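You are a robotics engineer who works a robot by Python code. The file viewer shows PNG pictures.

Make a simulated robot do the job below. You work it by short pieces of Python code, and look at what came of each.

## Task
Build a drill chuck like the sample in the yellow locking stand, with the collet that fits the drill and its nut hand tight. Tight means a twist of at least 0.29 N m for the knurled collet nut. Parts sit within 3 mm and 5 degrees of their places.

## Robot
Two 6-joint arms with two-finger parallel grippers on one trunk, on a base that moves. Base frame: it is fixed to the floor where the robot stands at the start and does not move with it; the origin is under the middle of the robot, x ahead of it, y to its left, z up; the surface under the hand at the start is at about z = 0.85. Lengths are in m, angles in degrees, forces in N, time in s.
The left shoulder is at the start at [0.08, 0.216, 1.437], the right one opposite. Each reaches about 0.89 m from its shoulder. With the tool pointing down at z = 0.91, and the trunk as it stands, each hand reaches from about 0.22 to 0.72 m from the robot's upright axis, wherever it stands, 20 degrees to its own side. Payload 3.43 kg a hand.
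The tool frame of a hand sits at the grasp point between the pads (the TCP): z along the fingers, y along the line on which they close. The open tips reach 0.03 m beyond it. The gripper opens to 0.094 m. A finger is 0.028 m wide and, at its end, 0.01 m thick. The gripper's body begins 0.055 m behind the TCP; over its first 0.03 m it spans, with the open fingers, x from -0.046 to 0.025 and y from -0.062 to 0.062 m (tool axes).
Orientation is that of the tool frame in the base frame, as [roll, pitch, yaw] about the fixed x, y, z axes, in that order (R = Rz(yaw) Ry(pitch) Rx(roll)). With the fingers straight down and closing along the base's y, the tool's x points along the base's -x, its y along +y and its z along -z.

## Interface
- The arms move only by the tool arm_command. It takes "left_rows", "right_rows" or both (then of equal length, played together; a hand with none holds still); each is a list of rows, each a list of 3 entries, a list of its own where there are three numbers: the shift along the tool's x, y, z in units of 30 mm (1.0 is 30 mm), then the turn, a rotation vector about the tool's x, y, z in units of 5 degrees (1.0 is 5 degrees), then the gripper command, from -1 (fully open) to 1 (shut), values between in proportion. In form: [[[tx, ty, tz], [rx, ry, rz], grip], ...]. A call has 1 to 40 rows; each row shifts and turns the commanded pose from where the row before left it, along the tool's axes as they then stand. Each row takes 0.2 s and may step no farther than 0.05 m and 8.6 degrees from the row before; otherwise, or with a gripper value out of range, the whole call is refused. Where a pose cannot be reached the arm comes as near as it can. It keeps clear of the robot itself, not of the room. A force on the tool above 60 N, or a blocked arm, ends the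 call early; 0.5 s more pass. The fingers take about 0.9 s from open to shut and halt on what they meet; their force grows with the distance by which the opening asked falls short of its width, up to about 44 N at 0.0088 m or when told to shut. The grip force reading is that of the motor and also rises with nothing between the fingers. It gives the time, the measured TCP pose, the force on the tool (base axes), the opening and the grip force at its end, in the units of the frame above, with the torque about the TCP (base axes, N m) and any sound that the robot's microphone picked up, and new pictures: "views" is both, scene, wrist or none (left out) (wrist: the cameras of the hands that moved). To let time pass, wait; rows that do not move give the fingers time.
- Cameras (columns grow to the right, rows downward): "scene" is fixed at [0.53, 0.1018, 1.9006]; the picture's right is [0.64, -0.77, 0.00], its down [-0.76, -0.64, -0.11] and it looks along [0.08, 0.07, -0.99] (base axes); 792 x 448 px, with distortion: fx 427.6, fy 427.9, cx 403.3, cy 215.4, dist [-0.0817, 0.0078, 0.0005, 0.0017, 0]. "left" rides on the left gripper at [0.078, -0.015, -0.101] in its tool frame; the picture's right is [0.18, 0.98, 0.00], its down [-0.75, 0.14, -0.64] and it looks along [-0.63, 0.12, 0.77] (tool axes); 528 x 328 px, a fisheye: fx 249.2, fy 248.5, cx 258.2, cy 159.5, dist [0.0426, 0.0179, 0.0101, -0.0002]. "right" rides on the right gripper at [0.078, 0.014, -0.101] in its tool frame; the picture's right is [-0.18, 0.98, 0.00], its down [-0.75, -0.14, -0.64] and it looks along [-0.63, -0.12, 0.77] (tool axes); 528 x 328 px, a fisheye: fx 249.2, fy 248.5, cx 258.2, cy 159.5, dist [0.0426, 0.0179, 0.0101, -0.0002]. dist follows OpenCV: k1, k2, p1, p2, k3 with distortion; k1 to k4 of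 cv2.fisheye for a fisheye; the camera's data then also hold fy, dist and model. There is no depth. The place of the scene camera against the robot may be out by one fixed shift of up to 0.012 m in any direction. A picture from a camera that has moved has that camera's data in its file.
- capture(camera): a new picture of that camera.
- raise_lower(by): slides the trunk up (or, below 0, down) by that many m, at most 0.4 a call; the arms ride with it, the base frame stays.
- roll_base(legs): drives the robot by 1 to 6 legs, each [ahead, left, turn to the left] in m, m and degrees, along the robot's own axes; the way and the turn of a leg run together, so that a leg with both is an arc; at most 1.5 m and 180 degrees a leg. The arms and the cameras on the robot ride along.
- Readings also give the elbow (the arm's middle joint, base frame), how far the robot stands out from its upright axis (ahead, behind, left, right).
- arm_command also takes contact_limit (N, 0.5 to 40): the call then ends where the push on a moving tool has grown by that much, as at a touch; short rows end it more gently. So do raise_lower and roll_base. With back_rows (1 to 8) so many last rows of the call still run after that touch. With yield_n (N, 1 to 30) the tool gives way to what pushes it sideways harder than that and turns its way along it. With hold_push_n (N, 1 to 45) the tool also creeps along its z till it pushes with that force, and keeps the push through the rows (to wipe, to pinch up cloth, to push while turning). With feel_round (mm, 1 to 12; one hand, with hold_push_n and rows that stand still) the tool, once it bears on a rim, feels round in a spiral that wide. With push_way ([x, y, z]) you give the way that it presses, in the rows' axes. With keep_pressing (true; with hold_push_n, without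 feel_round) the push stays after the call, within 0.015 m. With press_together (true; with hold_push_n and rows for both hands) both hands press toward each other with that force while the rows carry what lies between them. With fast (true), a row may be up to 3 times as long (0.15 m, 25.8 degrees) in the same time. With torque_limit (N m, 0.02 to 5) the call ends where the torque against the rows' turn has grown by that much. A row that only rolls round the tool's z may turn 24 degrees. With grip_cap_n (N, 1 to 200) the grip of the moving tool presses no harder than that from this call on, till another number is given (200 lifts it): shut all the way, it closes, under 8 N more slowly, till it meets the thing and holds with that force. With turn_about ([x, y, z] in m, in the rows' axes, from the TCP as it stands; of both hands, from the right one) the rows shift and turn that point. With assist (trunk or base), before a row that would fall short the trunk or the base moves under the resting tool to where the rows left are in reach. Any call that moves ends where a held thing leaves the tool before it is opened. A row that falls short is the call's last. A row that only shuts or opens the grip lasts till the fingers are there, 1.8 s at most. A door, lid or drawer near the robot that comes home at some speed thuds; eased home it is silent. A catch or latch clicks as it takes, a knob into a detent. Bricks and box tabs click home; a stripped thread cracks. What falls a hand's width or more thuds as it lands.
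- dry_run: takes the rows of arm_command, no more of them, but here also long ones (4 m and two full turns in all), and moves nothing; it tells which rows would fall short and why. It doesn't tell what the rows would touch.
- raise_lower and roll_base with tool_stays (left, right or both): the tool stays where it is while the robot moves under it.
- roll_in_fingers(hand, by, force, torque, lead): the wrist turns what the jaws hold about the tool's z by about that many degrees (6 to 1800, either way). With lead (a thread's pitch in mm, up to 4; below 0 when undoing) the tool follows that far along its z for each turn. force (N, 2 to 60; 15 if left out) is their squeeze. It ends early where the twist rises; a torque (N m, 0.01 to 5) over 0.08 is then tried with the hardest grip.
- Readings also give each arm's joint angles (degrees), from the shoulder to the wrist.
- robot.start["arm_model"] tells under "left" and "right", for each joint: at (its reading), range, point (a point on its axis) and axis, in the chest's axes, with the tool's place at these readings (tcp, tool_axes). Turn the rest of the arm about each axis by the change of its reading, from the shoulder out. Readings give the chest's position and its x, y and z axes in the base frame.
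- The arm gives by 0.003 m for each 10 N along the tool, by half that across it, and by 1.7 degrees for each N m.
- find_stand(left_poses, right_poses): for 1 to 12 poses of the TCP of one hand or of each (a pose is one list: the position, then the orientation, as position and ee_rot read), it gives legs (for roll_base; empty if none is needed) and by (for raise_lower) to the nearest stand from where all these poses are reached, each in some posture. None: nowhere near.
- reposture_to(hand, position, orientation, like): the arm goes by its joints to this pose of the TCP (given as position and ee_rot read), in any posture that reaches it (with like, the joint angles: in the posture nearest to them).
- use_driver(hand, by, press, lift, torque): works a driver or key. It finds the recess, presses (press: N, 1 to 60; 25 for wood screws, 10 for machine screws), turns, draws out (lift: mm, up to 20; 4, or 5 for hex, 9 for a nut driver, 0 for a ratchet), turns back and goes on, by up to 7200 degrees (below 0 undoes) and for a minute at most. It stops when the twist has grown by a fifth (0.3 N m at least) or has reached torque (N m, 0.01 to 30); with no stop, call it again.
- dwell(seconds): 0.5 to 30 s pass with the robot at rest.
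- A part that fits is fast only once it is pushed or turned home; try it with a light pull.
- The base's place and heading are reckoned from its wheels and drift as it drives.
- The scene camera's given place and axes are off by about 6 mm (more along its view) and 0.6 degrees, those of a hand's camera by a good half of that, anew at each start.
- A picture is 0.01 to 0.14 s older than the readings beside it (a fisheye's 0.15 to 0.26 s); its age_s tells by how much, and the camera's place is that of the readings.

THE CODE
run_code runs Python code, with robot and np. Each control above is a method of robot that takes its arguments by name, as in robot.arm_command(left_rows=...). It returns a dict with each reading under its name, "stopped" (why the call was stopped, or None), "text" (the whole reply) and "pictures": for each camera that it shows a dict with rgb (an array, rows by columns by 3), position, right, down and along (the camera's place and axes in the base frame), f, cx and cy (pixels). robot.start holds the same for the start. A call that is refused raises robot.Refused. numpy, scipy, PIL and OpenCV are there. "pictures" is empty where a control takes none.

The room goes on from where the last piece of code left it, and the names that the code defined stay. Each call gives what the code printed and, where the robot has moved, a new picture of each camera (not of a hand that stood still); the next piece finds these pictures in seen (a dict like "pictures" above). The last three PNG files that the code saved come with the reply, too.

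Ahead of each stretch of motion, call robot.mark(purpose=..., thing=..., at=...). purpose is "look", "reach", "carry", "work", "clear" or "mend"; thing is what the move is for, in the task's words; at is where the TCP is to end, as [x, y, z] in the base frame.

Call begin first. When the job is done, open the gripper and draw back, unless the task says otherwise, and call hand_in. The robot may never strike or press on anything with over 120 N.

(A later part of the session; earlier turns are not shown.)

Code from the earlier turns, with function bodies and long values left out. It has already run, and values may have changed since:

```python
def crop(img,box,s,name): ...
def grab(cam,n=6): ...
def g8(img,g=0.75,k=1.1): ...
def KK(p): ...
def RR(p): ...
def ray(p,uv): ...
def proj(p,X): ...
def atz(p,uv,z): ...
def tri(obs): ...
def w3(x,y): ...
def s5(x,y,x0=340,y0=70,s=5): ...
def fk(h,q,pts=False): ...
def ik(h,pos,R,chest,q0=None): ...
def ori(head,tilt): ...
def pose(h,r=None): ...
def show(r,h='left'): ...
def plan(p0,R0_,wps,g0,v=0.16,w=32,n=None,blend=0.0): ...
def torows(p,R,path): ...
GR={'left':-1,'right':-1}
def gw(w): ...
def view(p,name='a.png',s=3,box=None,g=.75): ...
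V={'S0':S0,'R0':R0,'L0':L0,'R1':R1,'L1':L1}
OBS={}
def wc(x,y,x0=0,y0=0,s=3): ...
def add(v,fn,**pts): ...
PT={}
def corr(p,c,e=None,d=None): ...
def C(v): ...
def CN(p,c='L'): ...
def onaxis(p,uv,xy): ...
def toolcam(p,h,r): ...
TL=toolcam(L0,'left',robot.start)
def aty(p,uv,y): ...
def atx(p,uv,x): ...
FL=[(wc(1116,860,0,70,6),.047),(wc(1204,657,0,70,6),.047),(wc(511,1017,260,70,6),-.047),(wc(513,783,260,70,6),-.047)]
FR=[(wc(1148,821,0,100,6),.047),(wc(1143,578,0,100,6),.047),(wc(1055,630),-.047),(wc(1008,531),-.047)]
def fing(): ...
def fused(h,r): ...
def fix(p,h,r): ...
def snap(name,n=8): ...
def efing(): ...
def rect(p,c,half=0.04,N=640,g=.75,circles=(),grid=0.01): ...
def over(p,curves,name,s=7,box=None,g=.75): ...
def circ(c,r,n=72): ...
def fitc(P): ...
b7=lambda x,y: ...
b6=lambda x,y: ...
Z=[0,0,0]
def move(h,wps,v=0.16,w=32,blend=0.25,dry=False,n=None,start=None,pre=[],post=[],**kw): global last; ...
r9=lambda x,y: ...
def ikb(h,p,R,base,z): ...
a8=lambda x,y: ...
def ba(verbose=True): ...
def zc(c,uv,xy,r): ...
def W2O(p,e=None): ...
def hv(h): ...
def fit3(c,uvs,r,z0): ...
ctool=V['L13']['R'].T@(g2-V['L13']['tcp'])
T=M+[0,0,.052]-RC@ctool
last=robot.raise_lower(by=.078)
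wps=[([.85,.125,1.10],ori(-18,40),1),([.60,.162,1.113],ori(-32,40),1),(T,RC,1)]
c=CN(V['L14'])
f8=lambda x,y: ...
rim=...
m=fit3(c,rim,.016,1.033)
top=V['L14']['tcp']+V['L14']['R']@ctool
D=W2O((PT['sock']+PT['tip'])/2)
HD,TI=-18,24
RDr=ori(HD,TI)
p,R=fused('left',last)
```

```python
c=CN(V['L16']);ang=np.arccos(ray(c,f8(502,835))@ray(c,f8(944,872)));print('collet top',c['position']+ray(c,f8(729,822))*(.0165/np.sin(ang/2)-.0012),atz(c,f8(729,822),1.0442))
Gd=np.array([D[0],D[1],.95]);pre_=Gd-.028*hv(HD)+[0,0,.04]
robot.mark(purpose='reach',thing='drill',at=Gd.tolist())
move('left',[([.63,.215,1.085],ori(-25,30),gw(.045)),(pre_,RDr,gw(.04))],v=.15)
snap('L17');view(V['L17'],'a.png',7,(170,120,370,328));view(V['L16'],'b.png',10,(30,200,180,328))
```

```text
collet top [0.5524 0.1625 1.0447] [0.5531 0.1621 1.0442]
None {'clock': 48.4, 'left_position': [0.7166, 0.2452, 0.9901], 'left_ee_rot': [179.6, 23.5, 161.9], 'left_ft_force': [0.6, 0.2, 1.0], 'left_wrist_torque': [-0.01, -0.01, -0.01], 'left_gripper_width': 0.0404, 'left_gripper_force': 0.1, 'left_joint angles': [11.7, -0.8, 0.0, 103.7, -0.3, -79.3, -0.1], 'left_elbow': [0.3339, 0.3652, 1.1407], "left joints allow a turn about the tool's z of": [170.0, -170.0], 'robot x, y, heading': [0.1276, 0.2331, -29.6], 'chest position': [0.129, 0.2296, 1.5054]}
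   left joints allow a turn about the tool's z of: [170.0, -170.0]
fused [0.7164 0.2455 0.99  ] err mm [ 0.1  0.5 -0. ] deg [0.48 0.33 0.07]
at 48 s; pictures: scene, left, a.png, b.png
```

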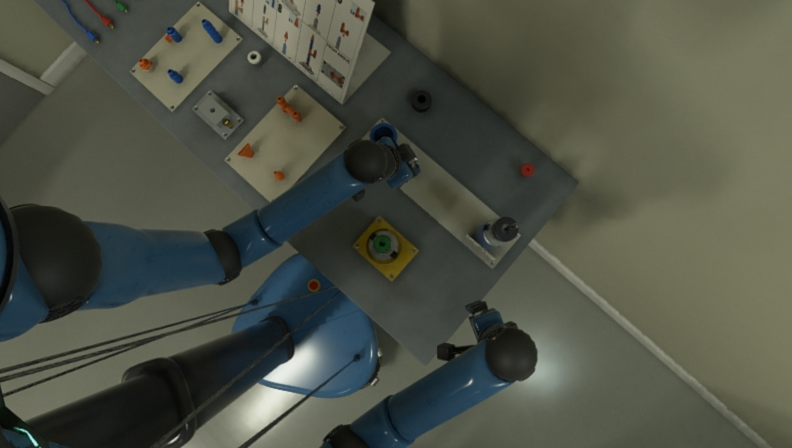

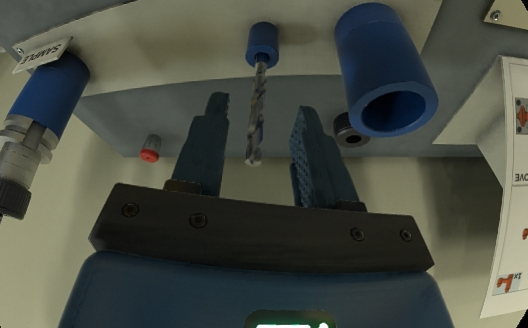

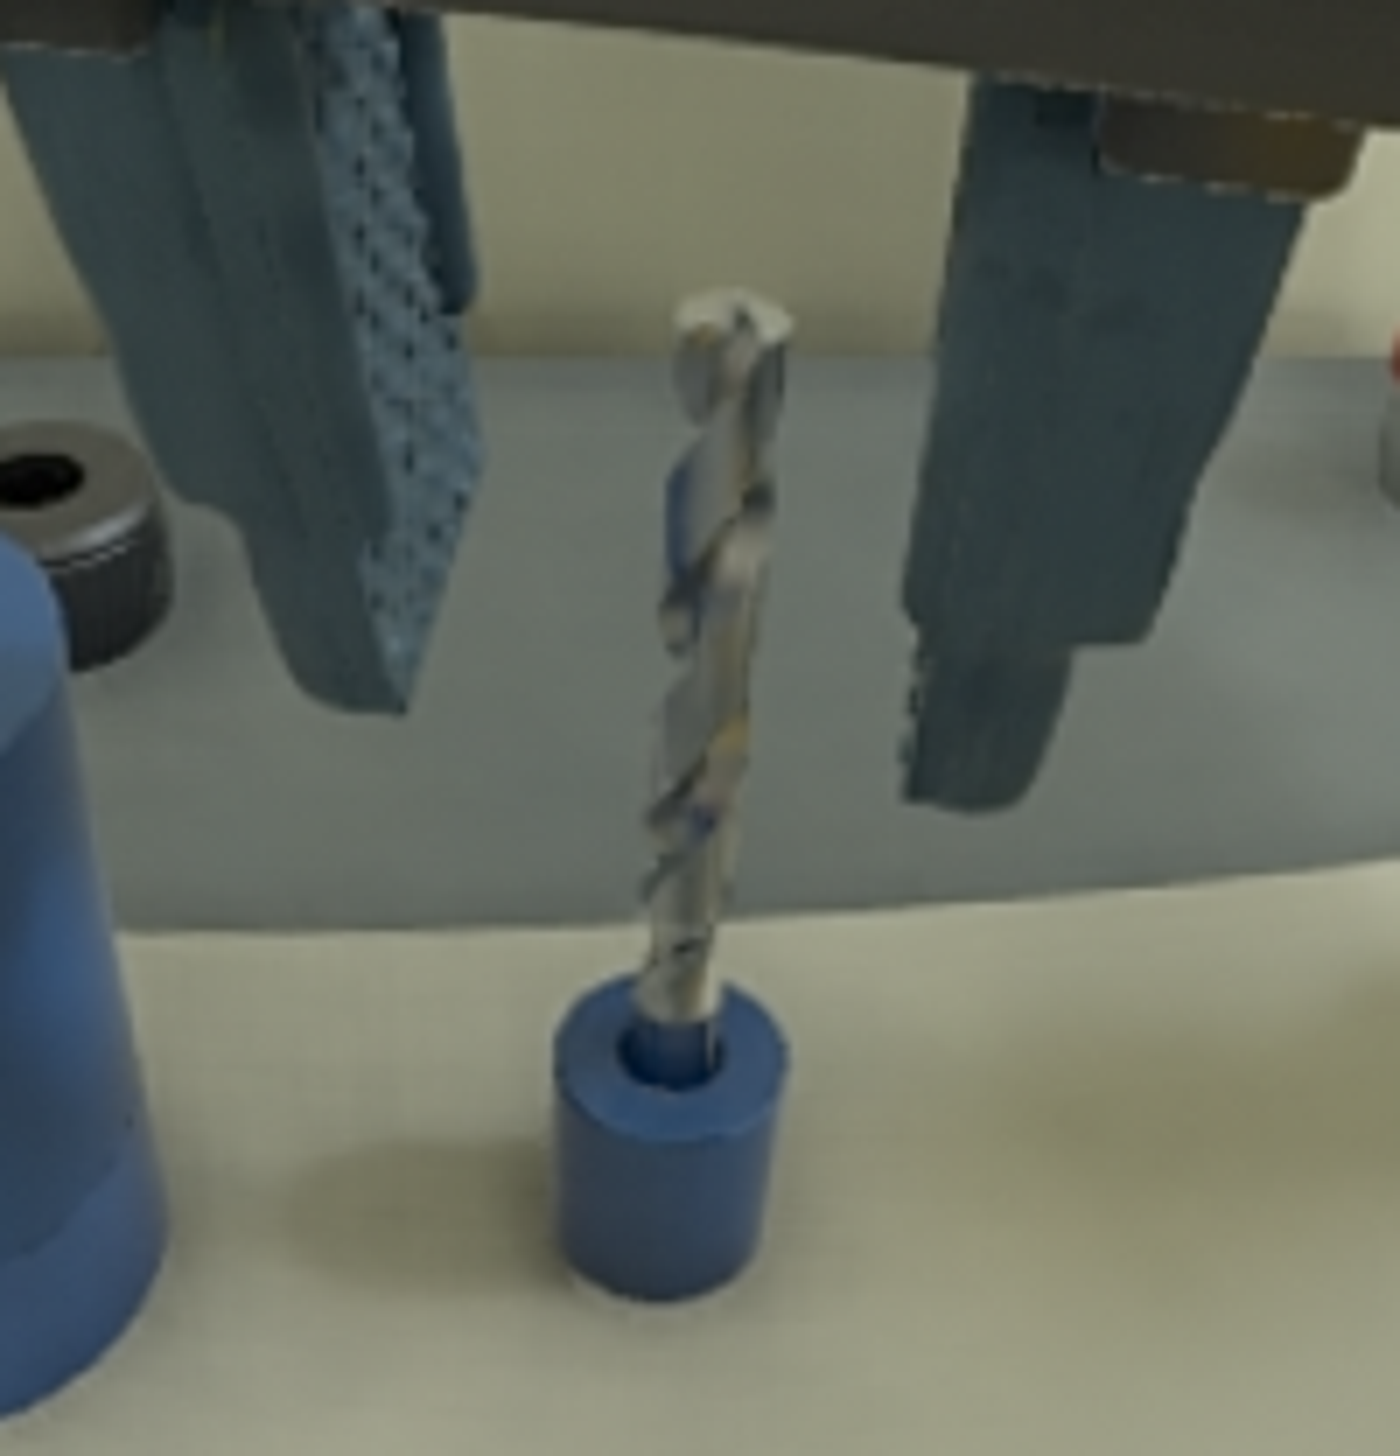

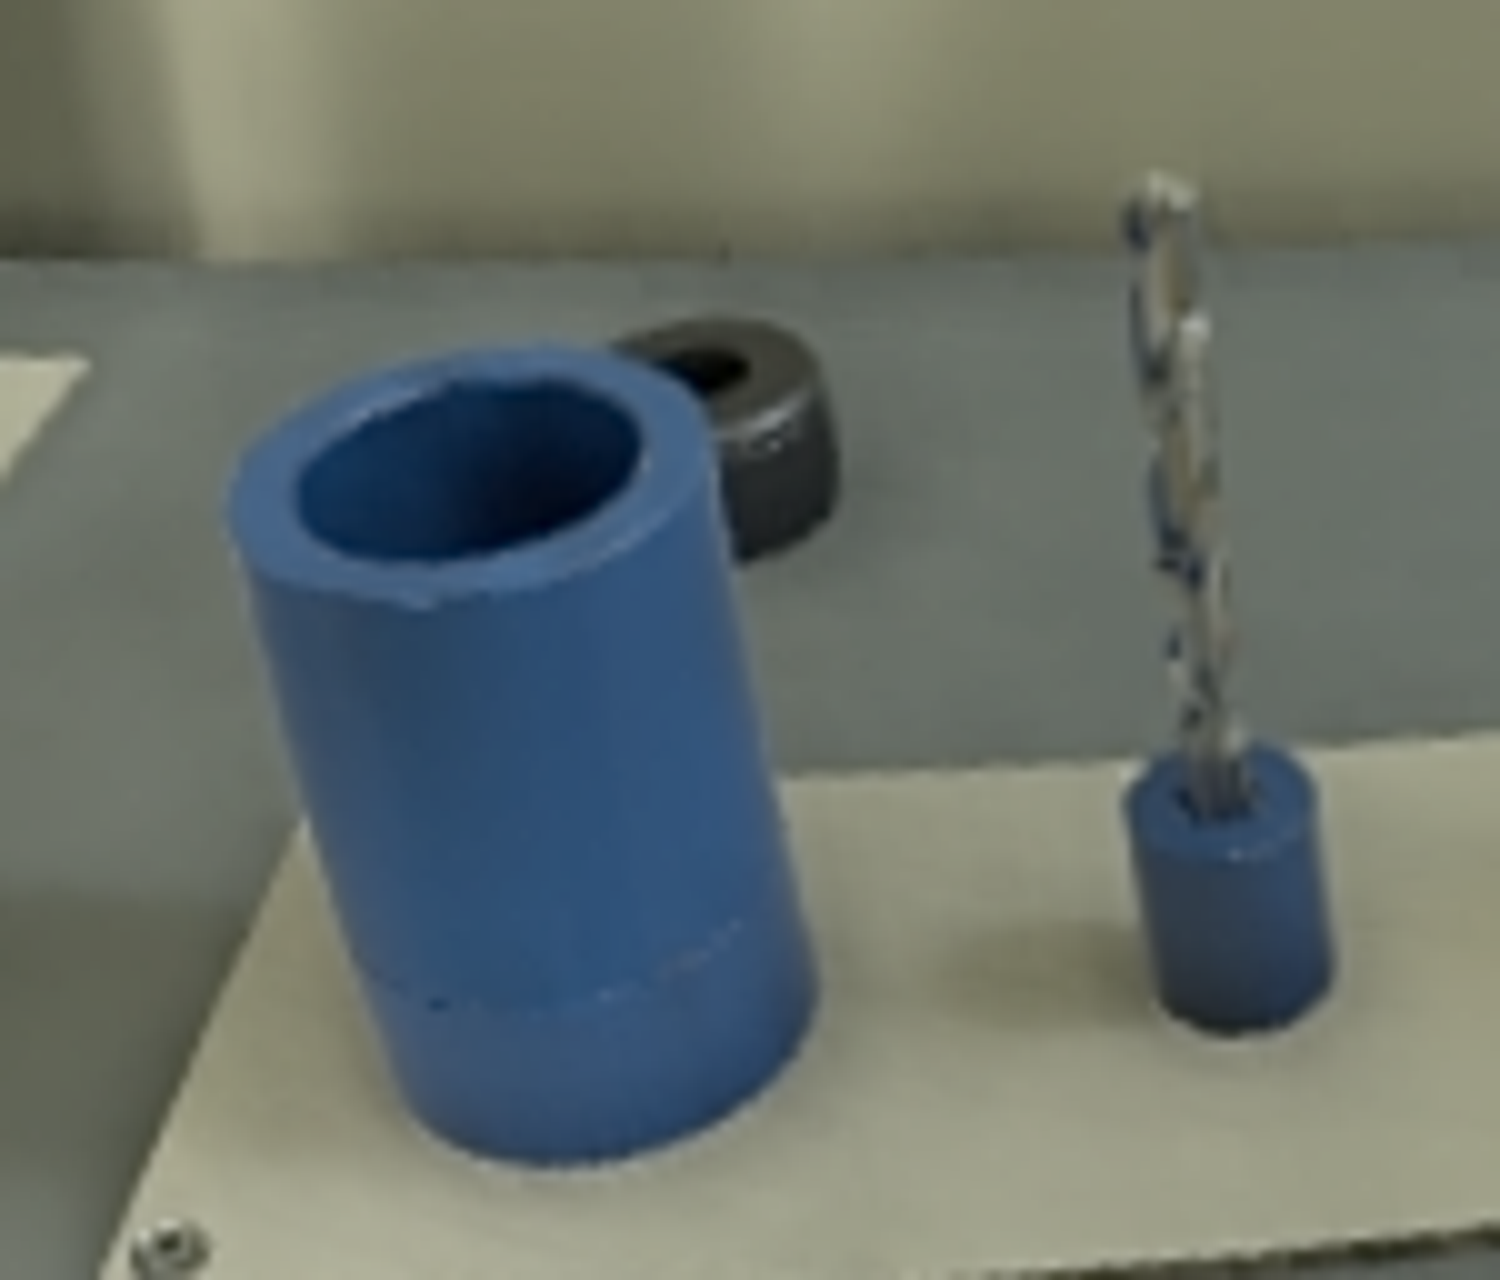

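```python
c=CN(V['L17']);f7=lambda x,y:wc(x,y,170,120,7)
s_=atz(c,f7(671,1053),.8912);print('sock',s_,'tip',onaxis(c,f7(738,293),s_[:2]),V['L17']['tcp'])
print('width',np.linalg.norm(onaxis(c,f7(637,1005),s_[:2])-onaxis(c,f7(717,1010),s_[:2])),np.linalg.norm(onaxis(c,f7(676,320),s_[:2])-onaxis(c,f7(794,327),s_[:2])))
for v in ('L4','L7','R0','R1'):
    s=atz(C(v),OBS[(v,'sock')],.8912);print(v,s,(onaxis(C(v),OBS[(v,'tip')],s[:2])-s))
```

```text
sock [0.7404 0.2371 0.8912] tip [0.7403 0.2365 0.9883] [0.7162 0.2455 0.9899]
width 0.009027324922035618 0.010144687676345507
L4 [0.7413 0.2319 0.8912] [-0.     -0.0001  0.0943]
L7 [0.7416 0.232  0.8912] [0.     0.0008 0.0955]
R0 [0.7409 0.232  0.8912] [ 0.0006 -0.0006  0.094 ]
R1 [0.7406 0.2328 0.8912] [ 0.0011 -0.0011  0.0937]
at 48 s; pictures: none, as the robot has not moved
```

```python
Gd=np.array([.7412,.2365,.950])
robot.mark(purpose='reach',thing='drill',at=Gd.tolist())
move('left',[(Gd,RDr,gw(.024))],v=.07)
snap('L18');view(V['L18'],'a.png',7,(170,120,370,328))
c=CN(V['L18']);t=V['L18']['tcp']
over(c,[np.array([t+[0,0,z] for z in np.arange(-.06,.036,.002)]),circ([t[0],t[1],.8912],.013)],'a.png',7,(170,110,370,300))
```

```text
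None {'clock': 49.9, 'left_position': [0.7418, 0.2377, 0.9509], 'left_ee_rot': [-180.0, 24.4, 162.2], 'left_ft_force': [-0.4, 0.3, 0.2], 'left_wrist_torque': [-0.01, 0.0, 0.03], 'left_gripper_width': 0.0252, 'left_gripper_force': 0.1, 'left_joint angles': [11.9, 2.7, 0.0, 92.5, 0.2, -70.8, -0.3], 'left_elbow': [0.3546, 0.361, 1.1444], "left joints allow a turn about the tool's z of": [170.0, -170.0], 'robot x, y, heading': [0.1276, 0.2331, -29.6], 'chest position': [0.1291, 0.2296, 1.5054]}
   left joints allow a turn about the tool's z of: [170.0, -170.0]
fused [0.7416 0.2378 0.9508] err mm [0.4 1.3 0.8] deg [-0.15 -0.37  0.14]
at 50 s; pictures: scene, left, a.png
```

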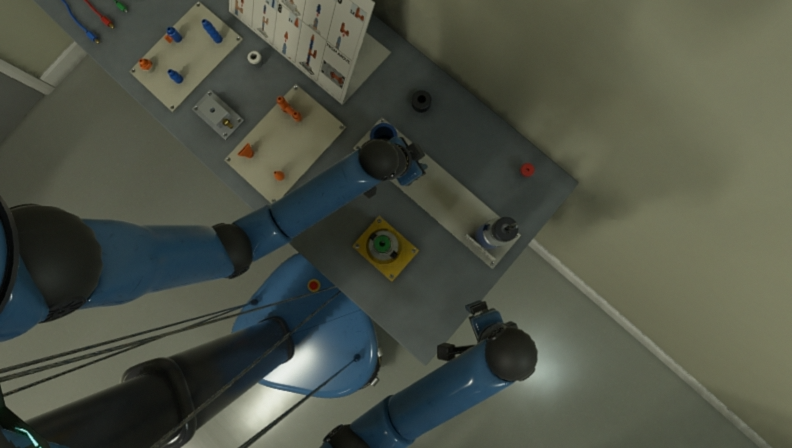

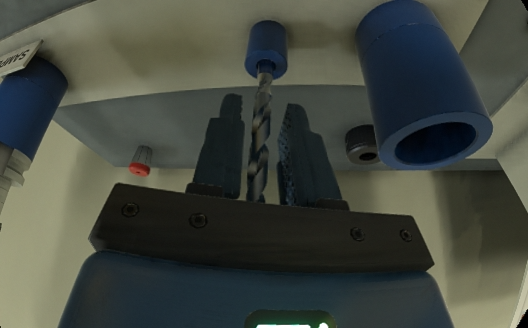

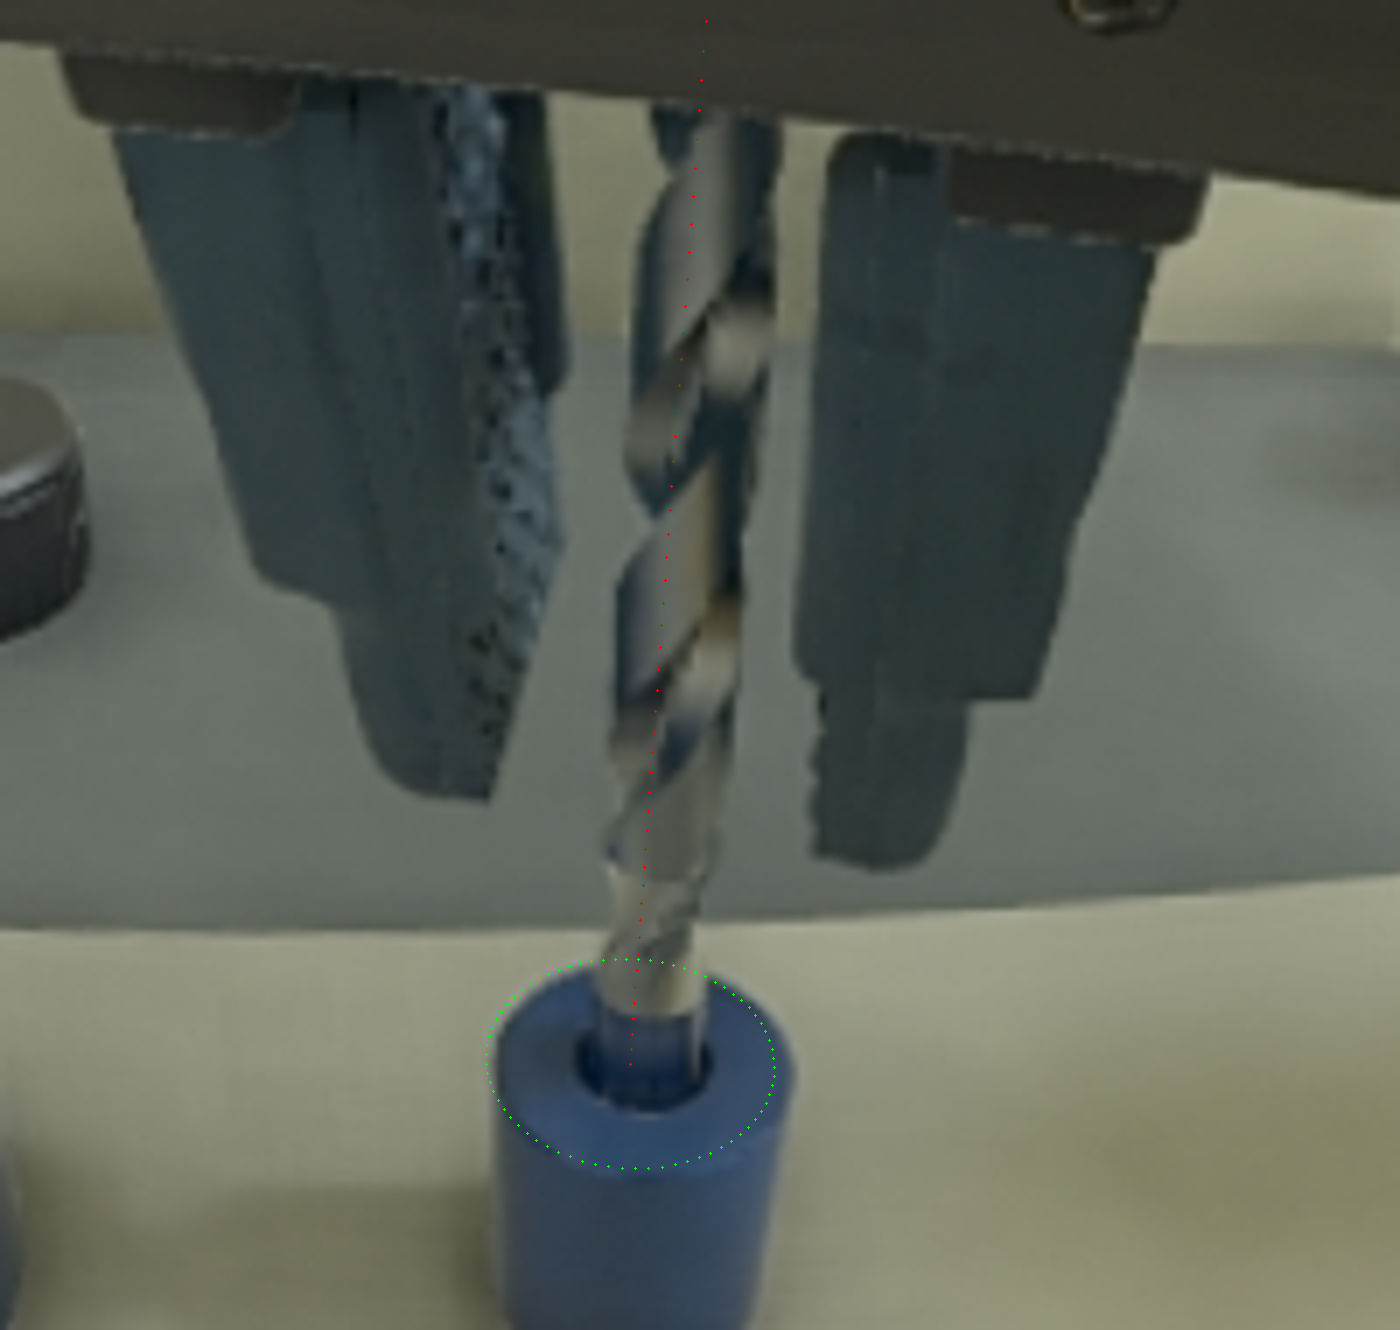

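```python
last=robot.arm_command(left_rows=[[[0,-1.2/30,0],Z,gw(.02)],[Z,Z,1]],grip_cap_n=200);GR['left']=1;show(last)
snap('L19');view(V['L19'],'b.png',5,(170,120,370,328))
assert .006<last['left_gripper_width']<.012
p,R=fused('left',last);RI=ori(-36,24.3);T=np.array([.5528,.1623,1.153])
wps=[(p+[0,0,.075],R,1),([.68,.215,1.15],ori(-24,24.3),1),([.60,.18,1.16],ori(-32,24.3),1),(T,RI,1)]
move('left',wps,dry=True)
```

```text
None {'clock': 50.8, 'left_position': [0.7404, 0.2361, 0.948], 'left_ee_rot': [-180.0, 24.4, 162.2], 'left_ft_force': [-0.3, -0.2, 0.8], 'left_wrist_torque': [0.01, 0.0, 0.02], 'left_gripper_width': 0.0126, 'left_gripper_force': 43.6, 'left_joint angles': [11.8, 2.6, 0.0, 92.4, 0.1, -70.8, -0.1], 'left_elbow': [0.3546, 0.361, 1.1444], "left joints allow a turn about the tool's z of": [170.0, -170.0], 'robot x, y, heading': [0.1276, 0.2331, -29.6], 'chest position': [0.1291, 0.2285, 1.5043]}
   left joints allow a turn about the tool's z of: [170.0, -170.0]
Traceback (most recent call last):
  File "code42", line 4, in <module>
    assert .006<last['left_gripper_width']<.012
           ^^^^^^^^^^^^^^^^^^^^^^^^^^^^^^^^^^^^
AssertionError
at 51 s; pictures: scene, left, b.png
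```

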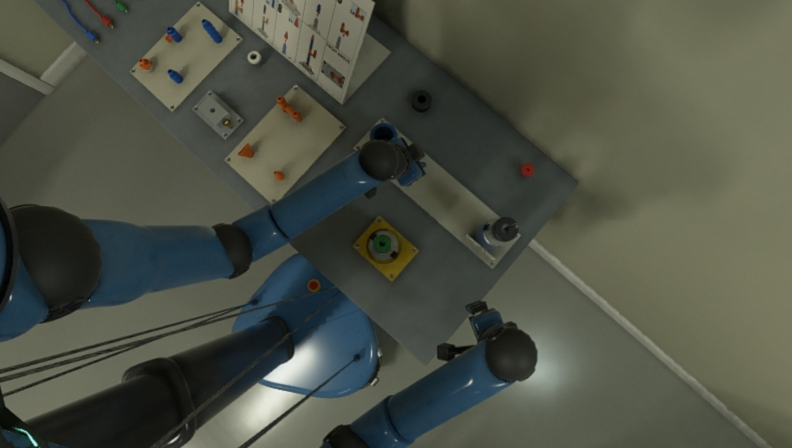

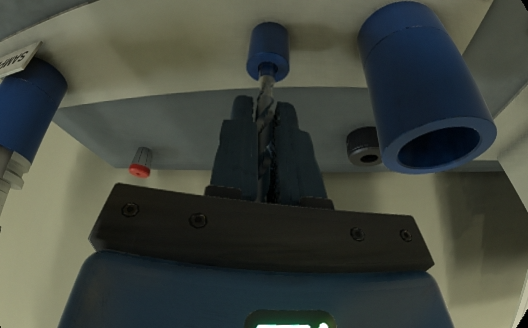

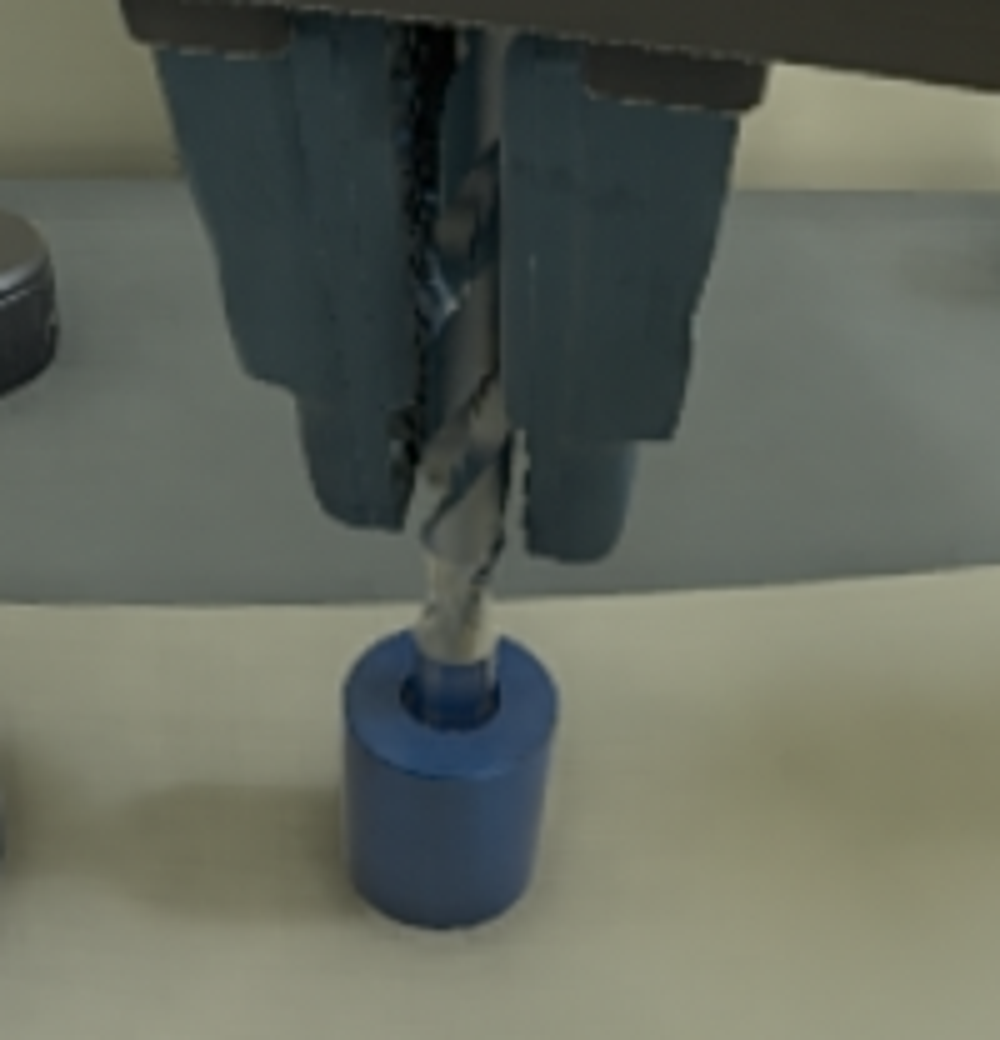

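```python
FO=[(.066,wc(822,108,70,200,6),wc(175,775,300,140,8)),(.0598,wc(333,473,170,160,8),wc(1174,615,170,160,8)),(.0478,wc(407,650,170,140,8),wc(1087,766,170,140,8)),(.0404,wc(408,714,170,120,7),wc(902,800,170,120,7)),(.0252,wc(490,802,170,110,7),wc(812,856,170,110,7)),(.0126,wc(404,531,170,120,5),wc(527,552,170,120,5))]
cam=CN(TL)
for w,a,b in [(.0941,FL[0][0],FL[2][0])]+FO:
    A,B_=atz(cam,a,.029),atz(cam,b,.029);print(w,A,B_,round(A[1]-B_[1]-w,4))
view(V['L19'],'a.png',12,(220,120,310,270))
```

```text
0.0941 [0.0125 0.0476 0.029 ] [ 0.0129 -0.0474  0.029 ] 0.0009
0.066 [0.0128 0.0336 0.029 ] [ 0.013  -0.0339  0.029 ] 0.0015
0.0598 [0.013  0.0306 0.029 ] [ 0.0134 -0.031   0.029 ] 0.0018
0.0478 [0.0132 0.0248 0.029 ] [ 0.0136 -0.0248  0.029 ] 0.0018
0.0404 [0.0128 0.0204 0.029 ] [ 0.0133 -0.0208  0.029 ] 0.0007
0.0252 [0.0131 0.0132 0.029 ] [ 0.0132 -0.0135  0.029 ] 0.0015
0.0126 [0.013  0.0069 0.029 ] [ 0.0131 -0.0074  0.029 ] 0.0017
at 51 s; pictures: a.png
```

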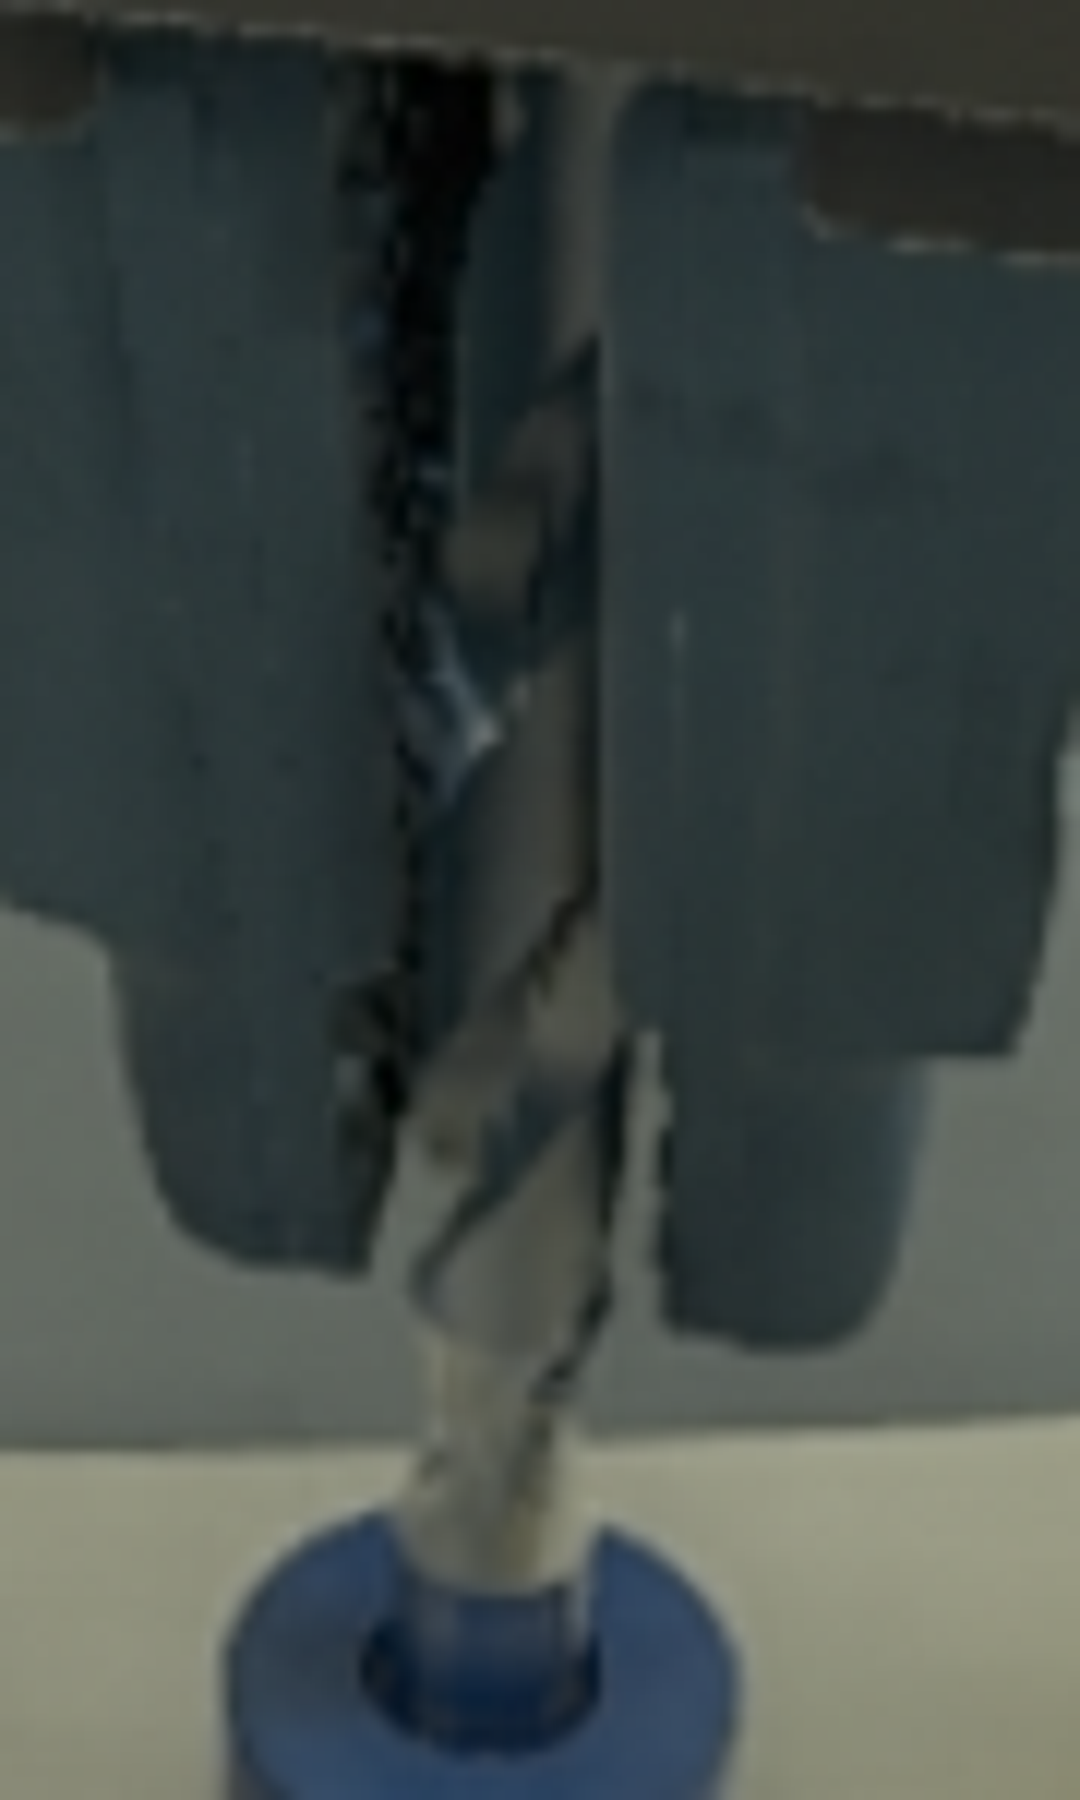

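```python
p,R=fused('left',last);T=p+.002*hv(HD)+[0,0,.0095]
robot.mark(purpose='mend',thing='grip on the drill',at=T.tolist())
move('left',[(T,R,gw(.019))],pre=[[Z,Z,gw(.019)]],post=[[Z,Z,gw(.019)],[Z,Z,1]],n=2)
snap('L20');view(V['L20'],'a.png',10,(220,120,310,290))
```

```text
None {'clock': 53.0, 'left_position': [0.7417, 0.2346, 0.9584], 'left_ee_rot': [179.9, 24.0, 162.1], 'left_ft_force': [-1.6, 1.0, 0.8], 'left_mean force': [-0.17, 0.24, 0.62], 'left_wrist_torque': [0.15, 0.15, -0.04], 'left_gripper_width': 0.0096, 'left_gripper_force': 44.0, 'left_joint angles': [11.7, 3.2, 0.0, 93.5, 0.0, -72.7, 0.0], 'left_elbow': [0.359, 0.3593, 1.1447], "left joints allow a turn about the tool's z of": [170.0, -170.0], 'robot x, y, heading': [0.1276, 0.2331, -29.6], 'chest position': [0.1288, 0.2288, 1.5043]}
   left joints allow a turn about the tool's z of: [170.0, -170.0]
fused [0.742  0.2349 0.9583] err mm [-0.2 -0.8  0.8] deg [ 0.17  0.29 -0.04]
at 53 s; pictures: scene, left, a.png
```

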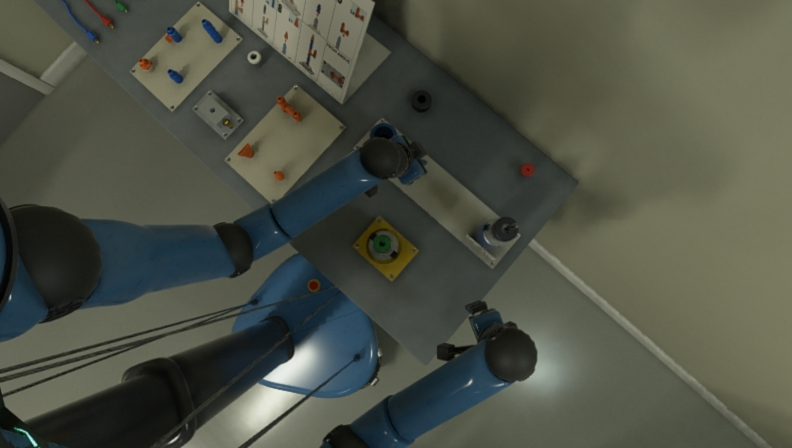

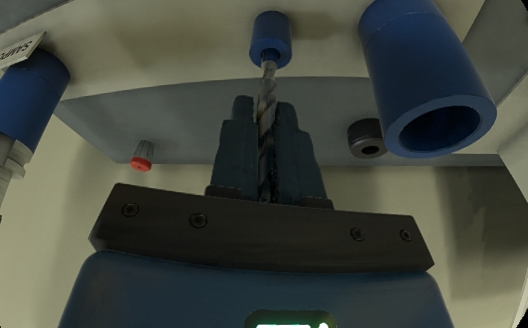

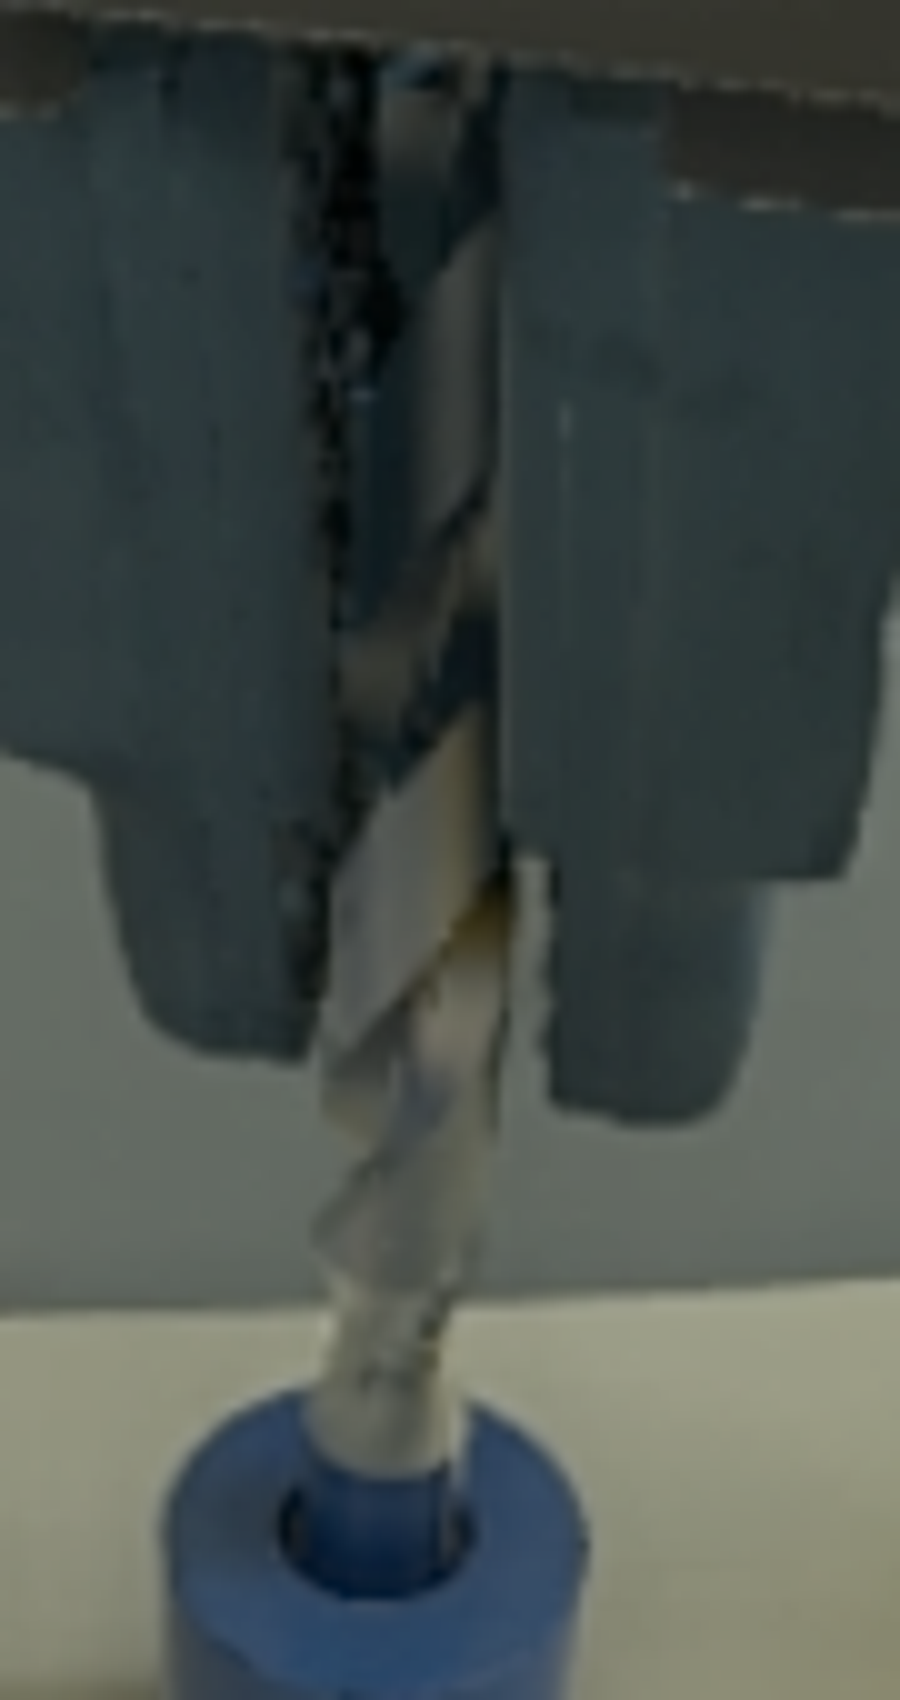

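```python
FL[:]=[(uv,np.sign(y)*.0478) for uv,y in FL];FR[:]=[(uv,np.sign(y)*.0478) for uv,y in FR]
p,R=fused('left',last);RI=ori(-36,24.1);T=np.array([.5528,.1623,1.160])+.001*hv(-36)
wps=[(p+[0,0,.075],R,1),([.68,.215,1.155],ori(-24,24.1),1),([.60,.18,1.165],ori(-32,24.1),1),(T,RI,1)]
move('left',wps,dry=True,v=.13)
robot.mark(purpose='carry',thing='drill to the collet',at=T.tolist())
move('left',wps,v=.13,post=[[Z,Z,1]])
snap('L21',12);view(V['L21'],'a.png',12,(200,210,310,328));view(V['L21'],'b.png',3)
ba(False);fing();print(PT['mouth'],PT['snut'],PT['stip'],PT['hold'],PT['nut'],PT['tip'])
```

```text
16 every row is in reach
None {'clock': 56.5, 'left_position': [0.5534, 0.1628, 1.1617], 'left_ee_rot': [-179.9, 24.4, 144.2], 'left_ft_force': [0.2, -0.6, -0.4], 'left_wrist_torque': [0.01, 0.01, 0.02], 'left_gripper_width': 0.0091, 'left_gripper_force': 44.1, 'left_joint angles': [-12.4, -5.8, 0.0, 142.9, -2.6, -112.7, 4.7], 'left_elbow': [0.3055, 0.3782, 1.143], "left joints allow a turn about the tool's z of": [170.0, -160.0], 'robot x, y, heading': [0.1276, 0.2331, -29.6], 'chest position': [0.1293, 0.2284, 1.5043]}
   left joints allow a turn about the tool's z of: [170.0, -160.0]
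fused [0.5538 0.163  1.1615] err mm [0.2 1.3 1.5] deg [-0.29 -0.2   0.17]
S [ 7.94 -3.56 -4.75  0.63  0.14 -0.14]
L [-1.69  1.05  1.67 -0.37  0.1   0.38]
R [ 1.34  0.3   2.36  0.2  -0.09 -0.13]
drift {1: array([-1.9996, -3.2818, -0.4783])}

big []
L [[0.0131, 0.0478, 0.0292], [-0.0141, 0.0478, 0.0297], [0.0137, -0.0478, 0.0287], [-0.0133, -0.0478, 0.0288]]
   [[0.023, 0.0405, -0.0638], [0.023, 0.0223, -0.0637], [0.023, -0.0218, -0.0636], [0.023, -0.0399, -0.0636]]
R [[0.0137, 0.0478, 0.0291], [-0.0138, 0.0478, 0.0283], [0.014, -0.0478, 0.0282], [-0.0135, -0.0478, 0.0304]]
   [[0.023, 0.04, -0.0638], [0.023, 0.0219, -0.0638], [0.023, -0.0218, -0.0638], [0.023, -0.04, -0.0638]]
[0.549  0.1611 1.0334] [ 0.7356 -0.0128  1.0398] [ 0.735  -0.0132  1.1151] [0.7423 0.3274 1.0252] [0.8915 0.333  0.8798] [0.7409 0.232  0.9861]
at 56 s; pictures: scene, left, a.png, b.png
```

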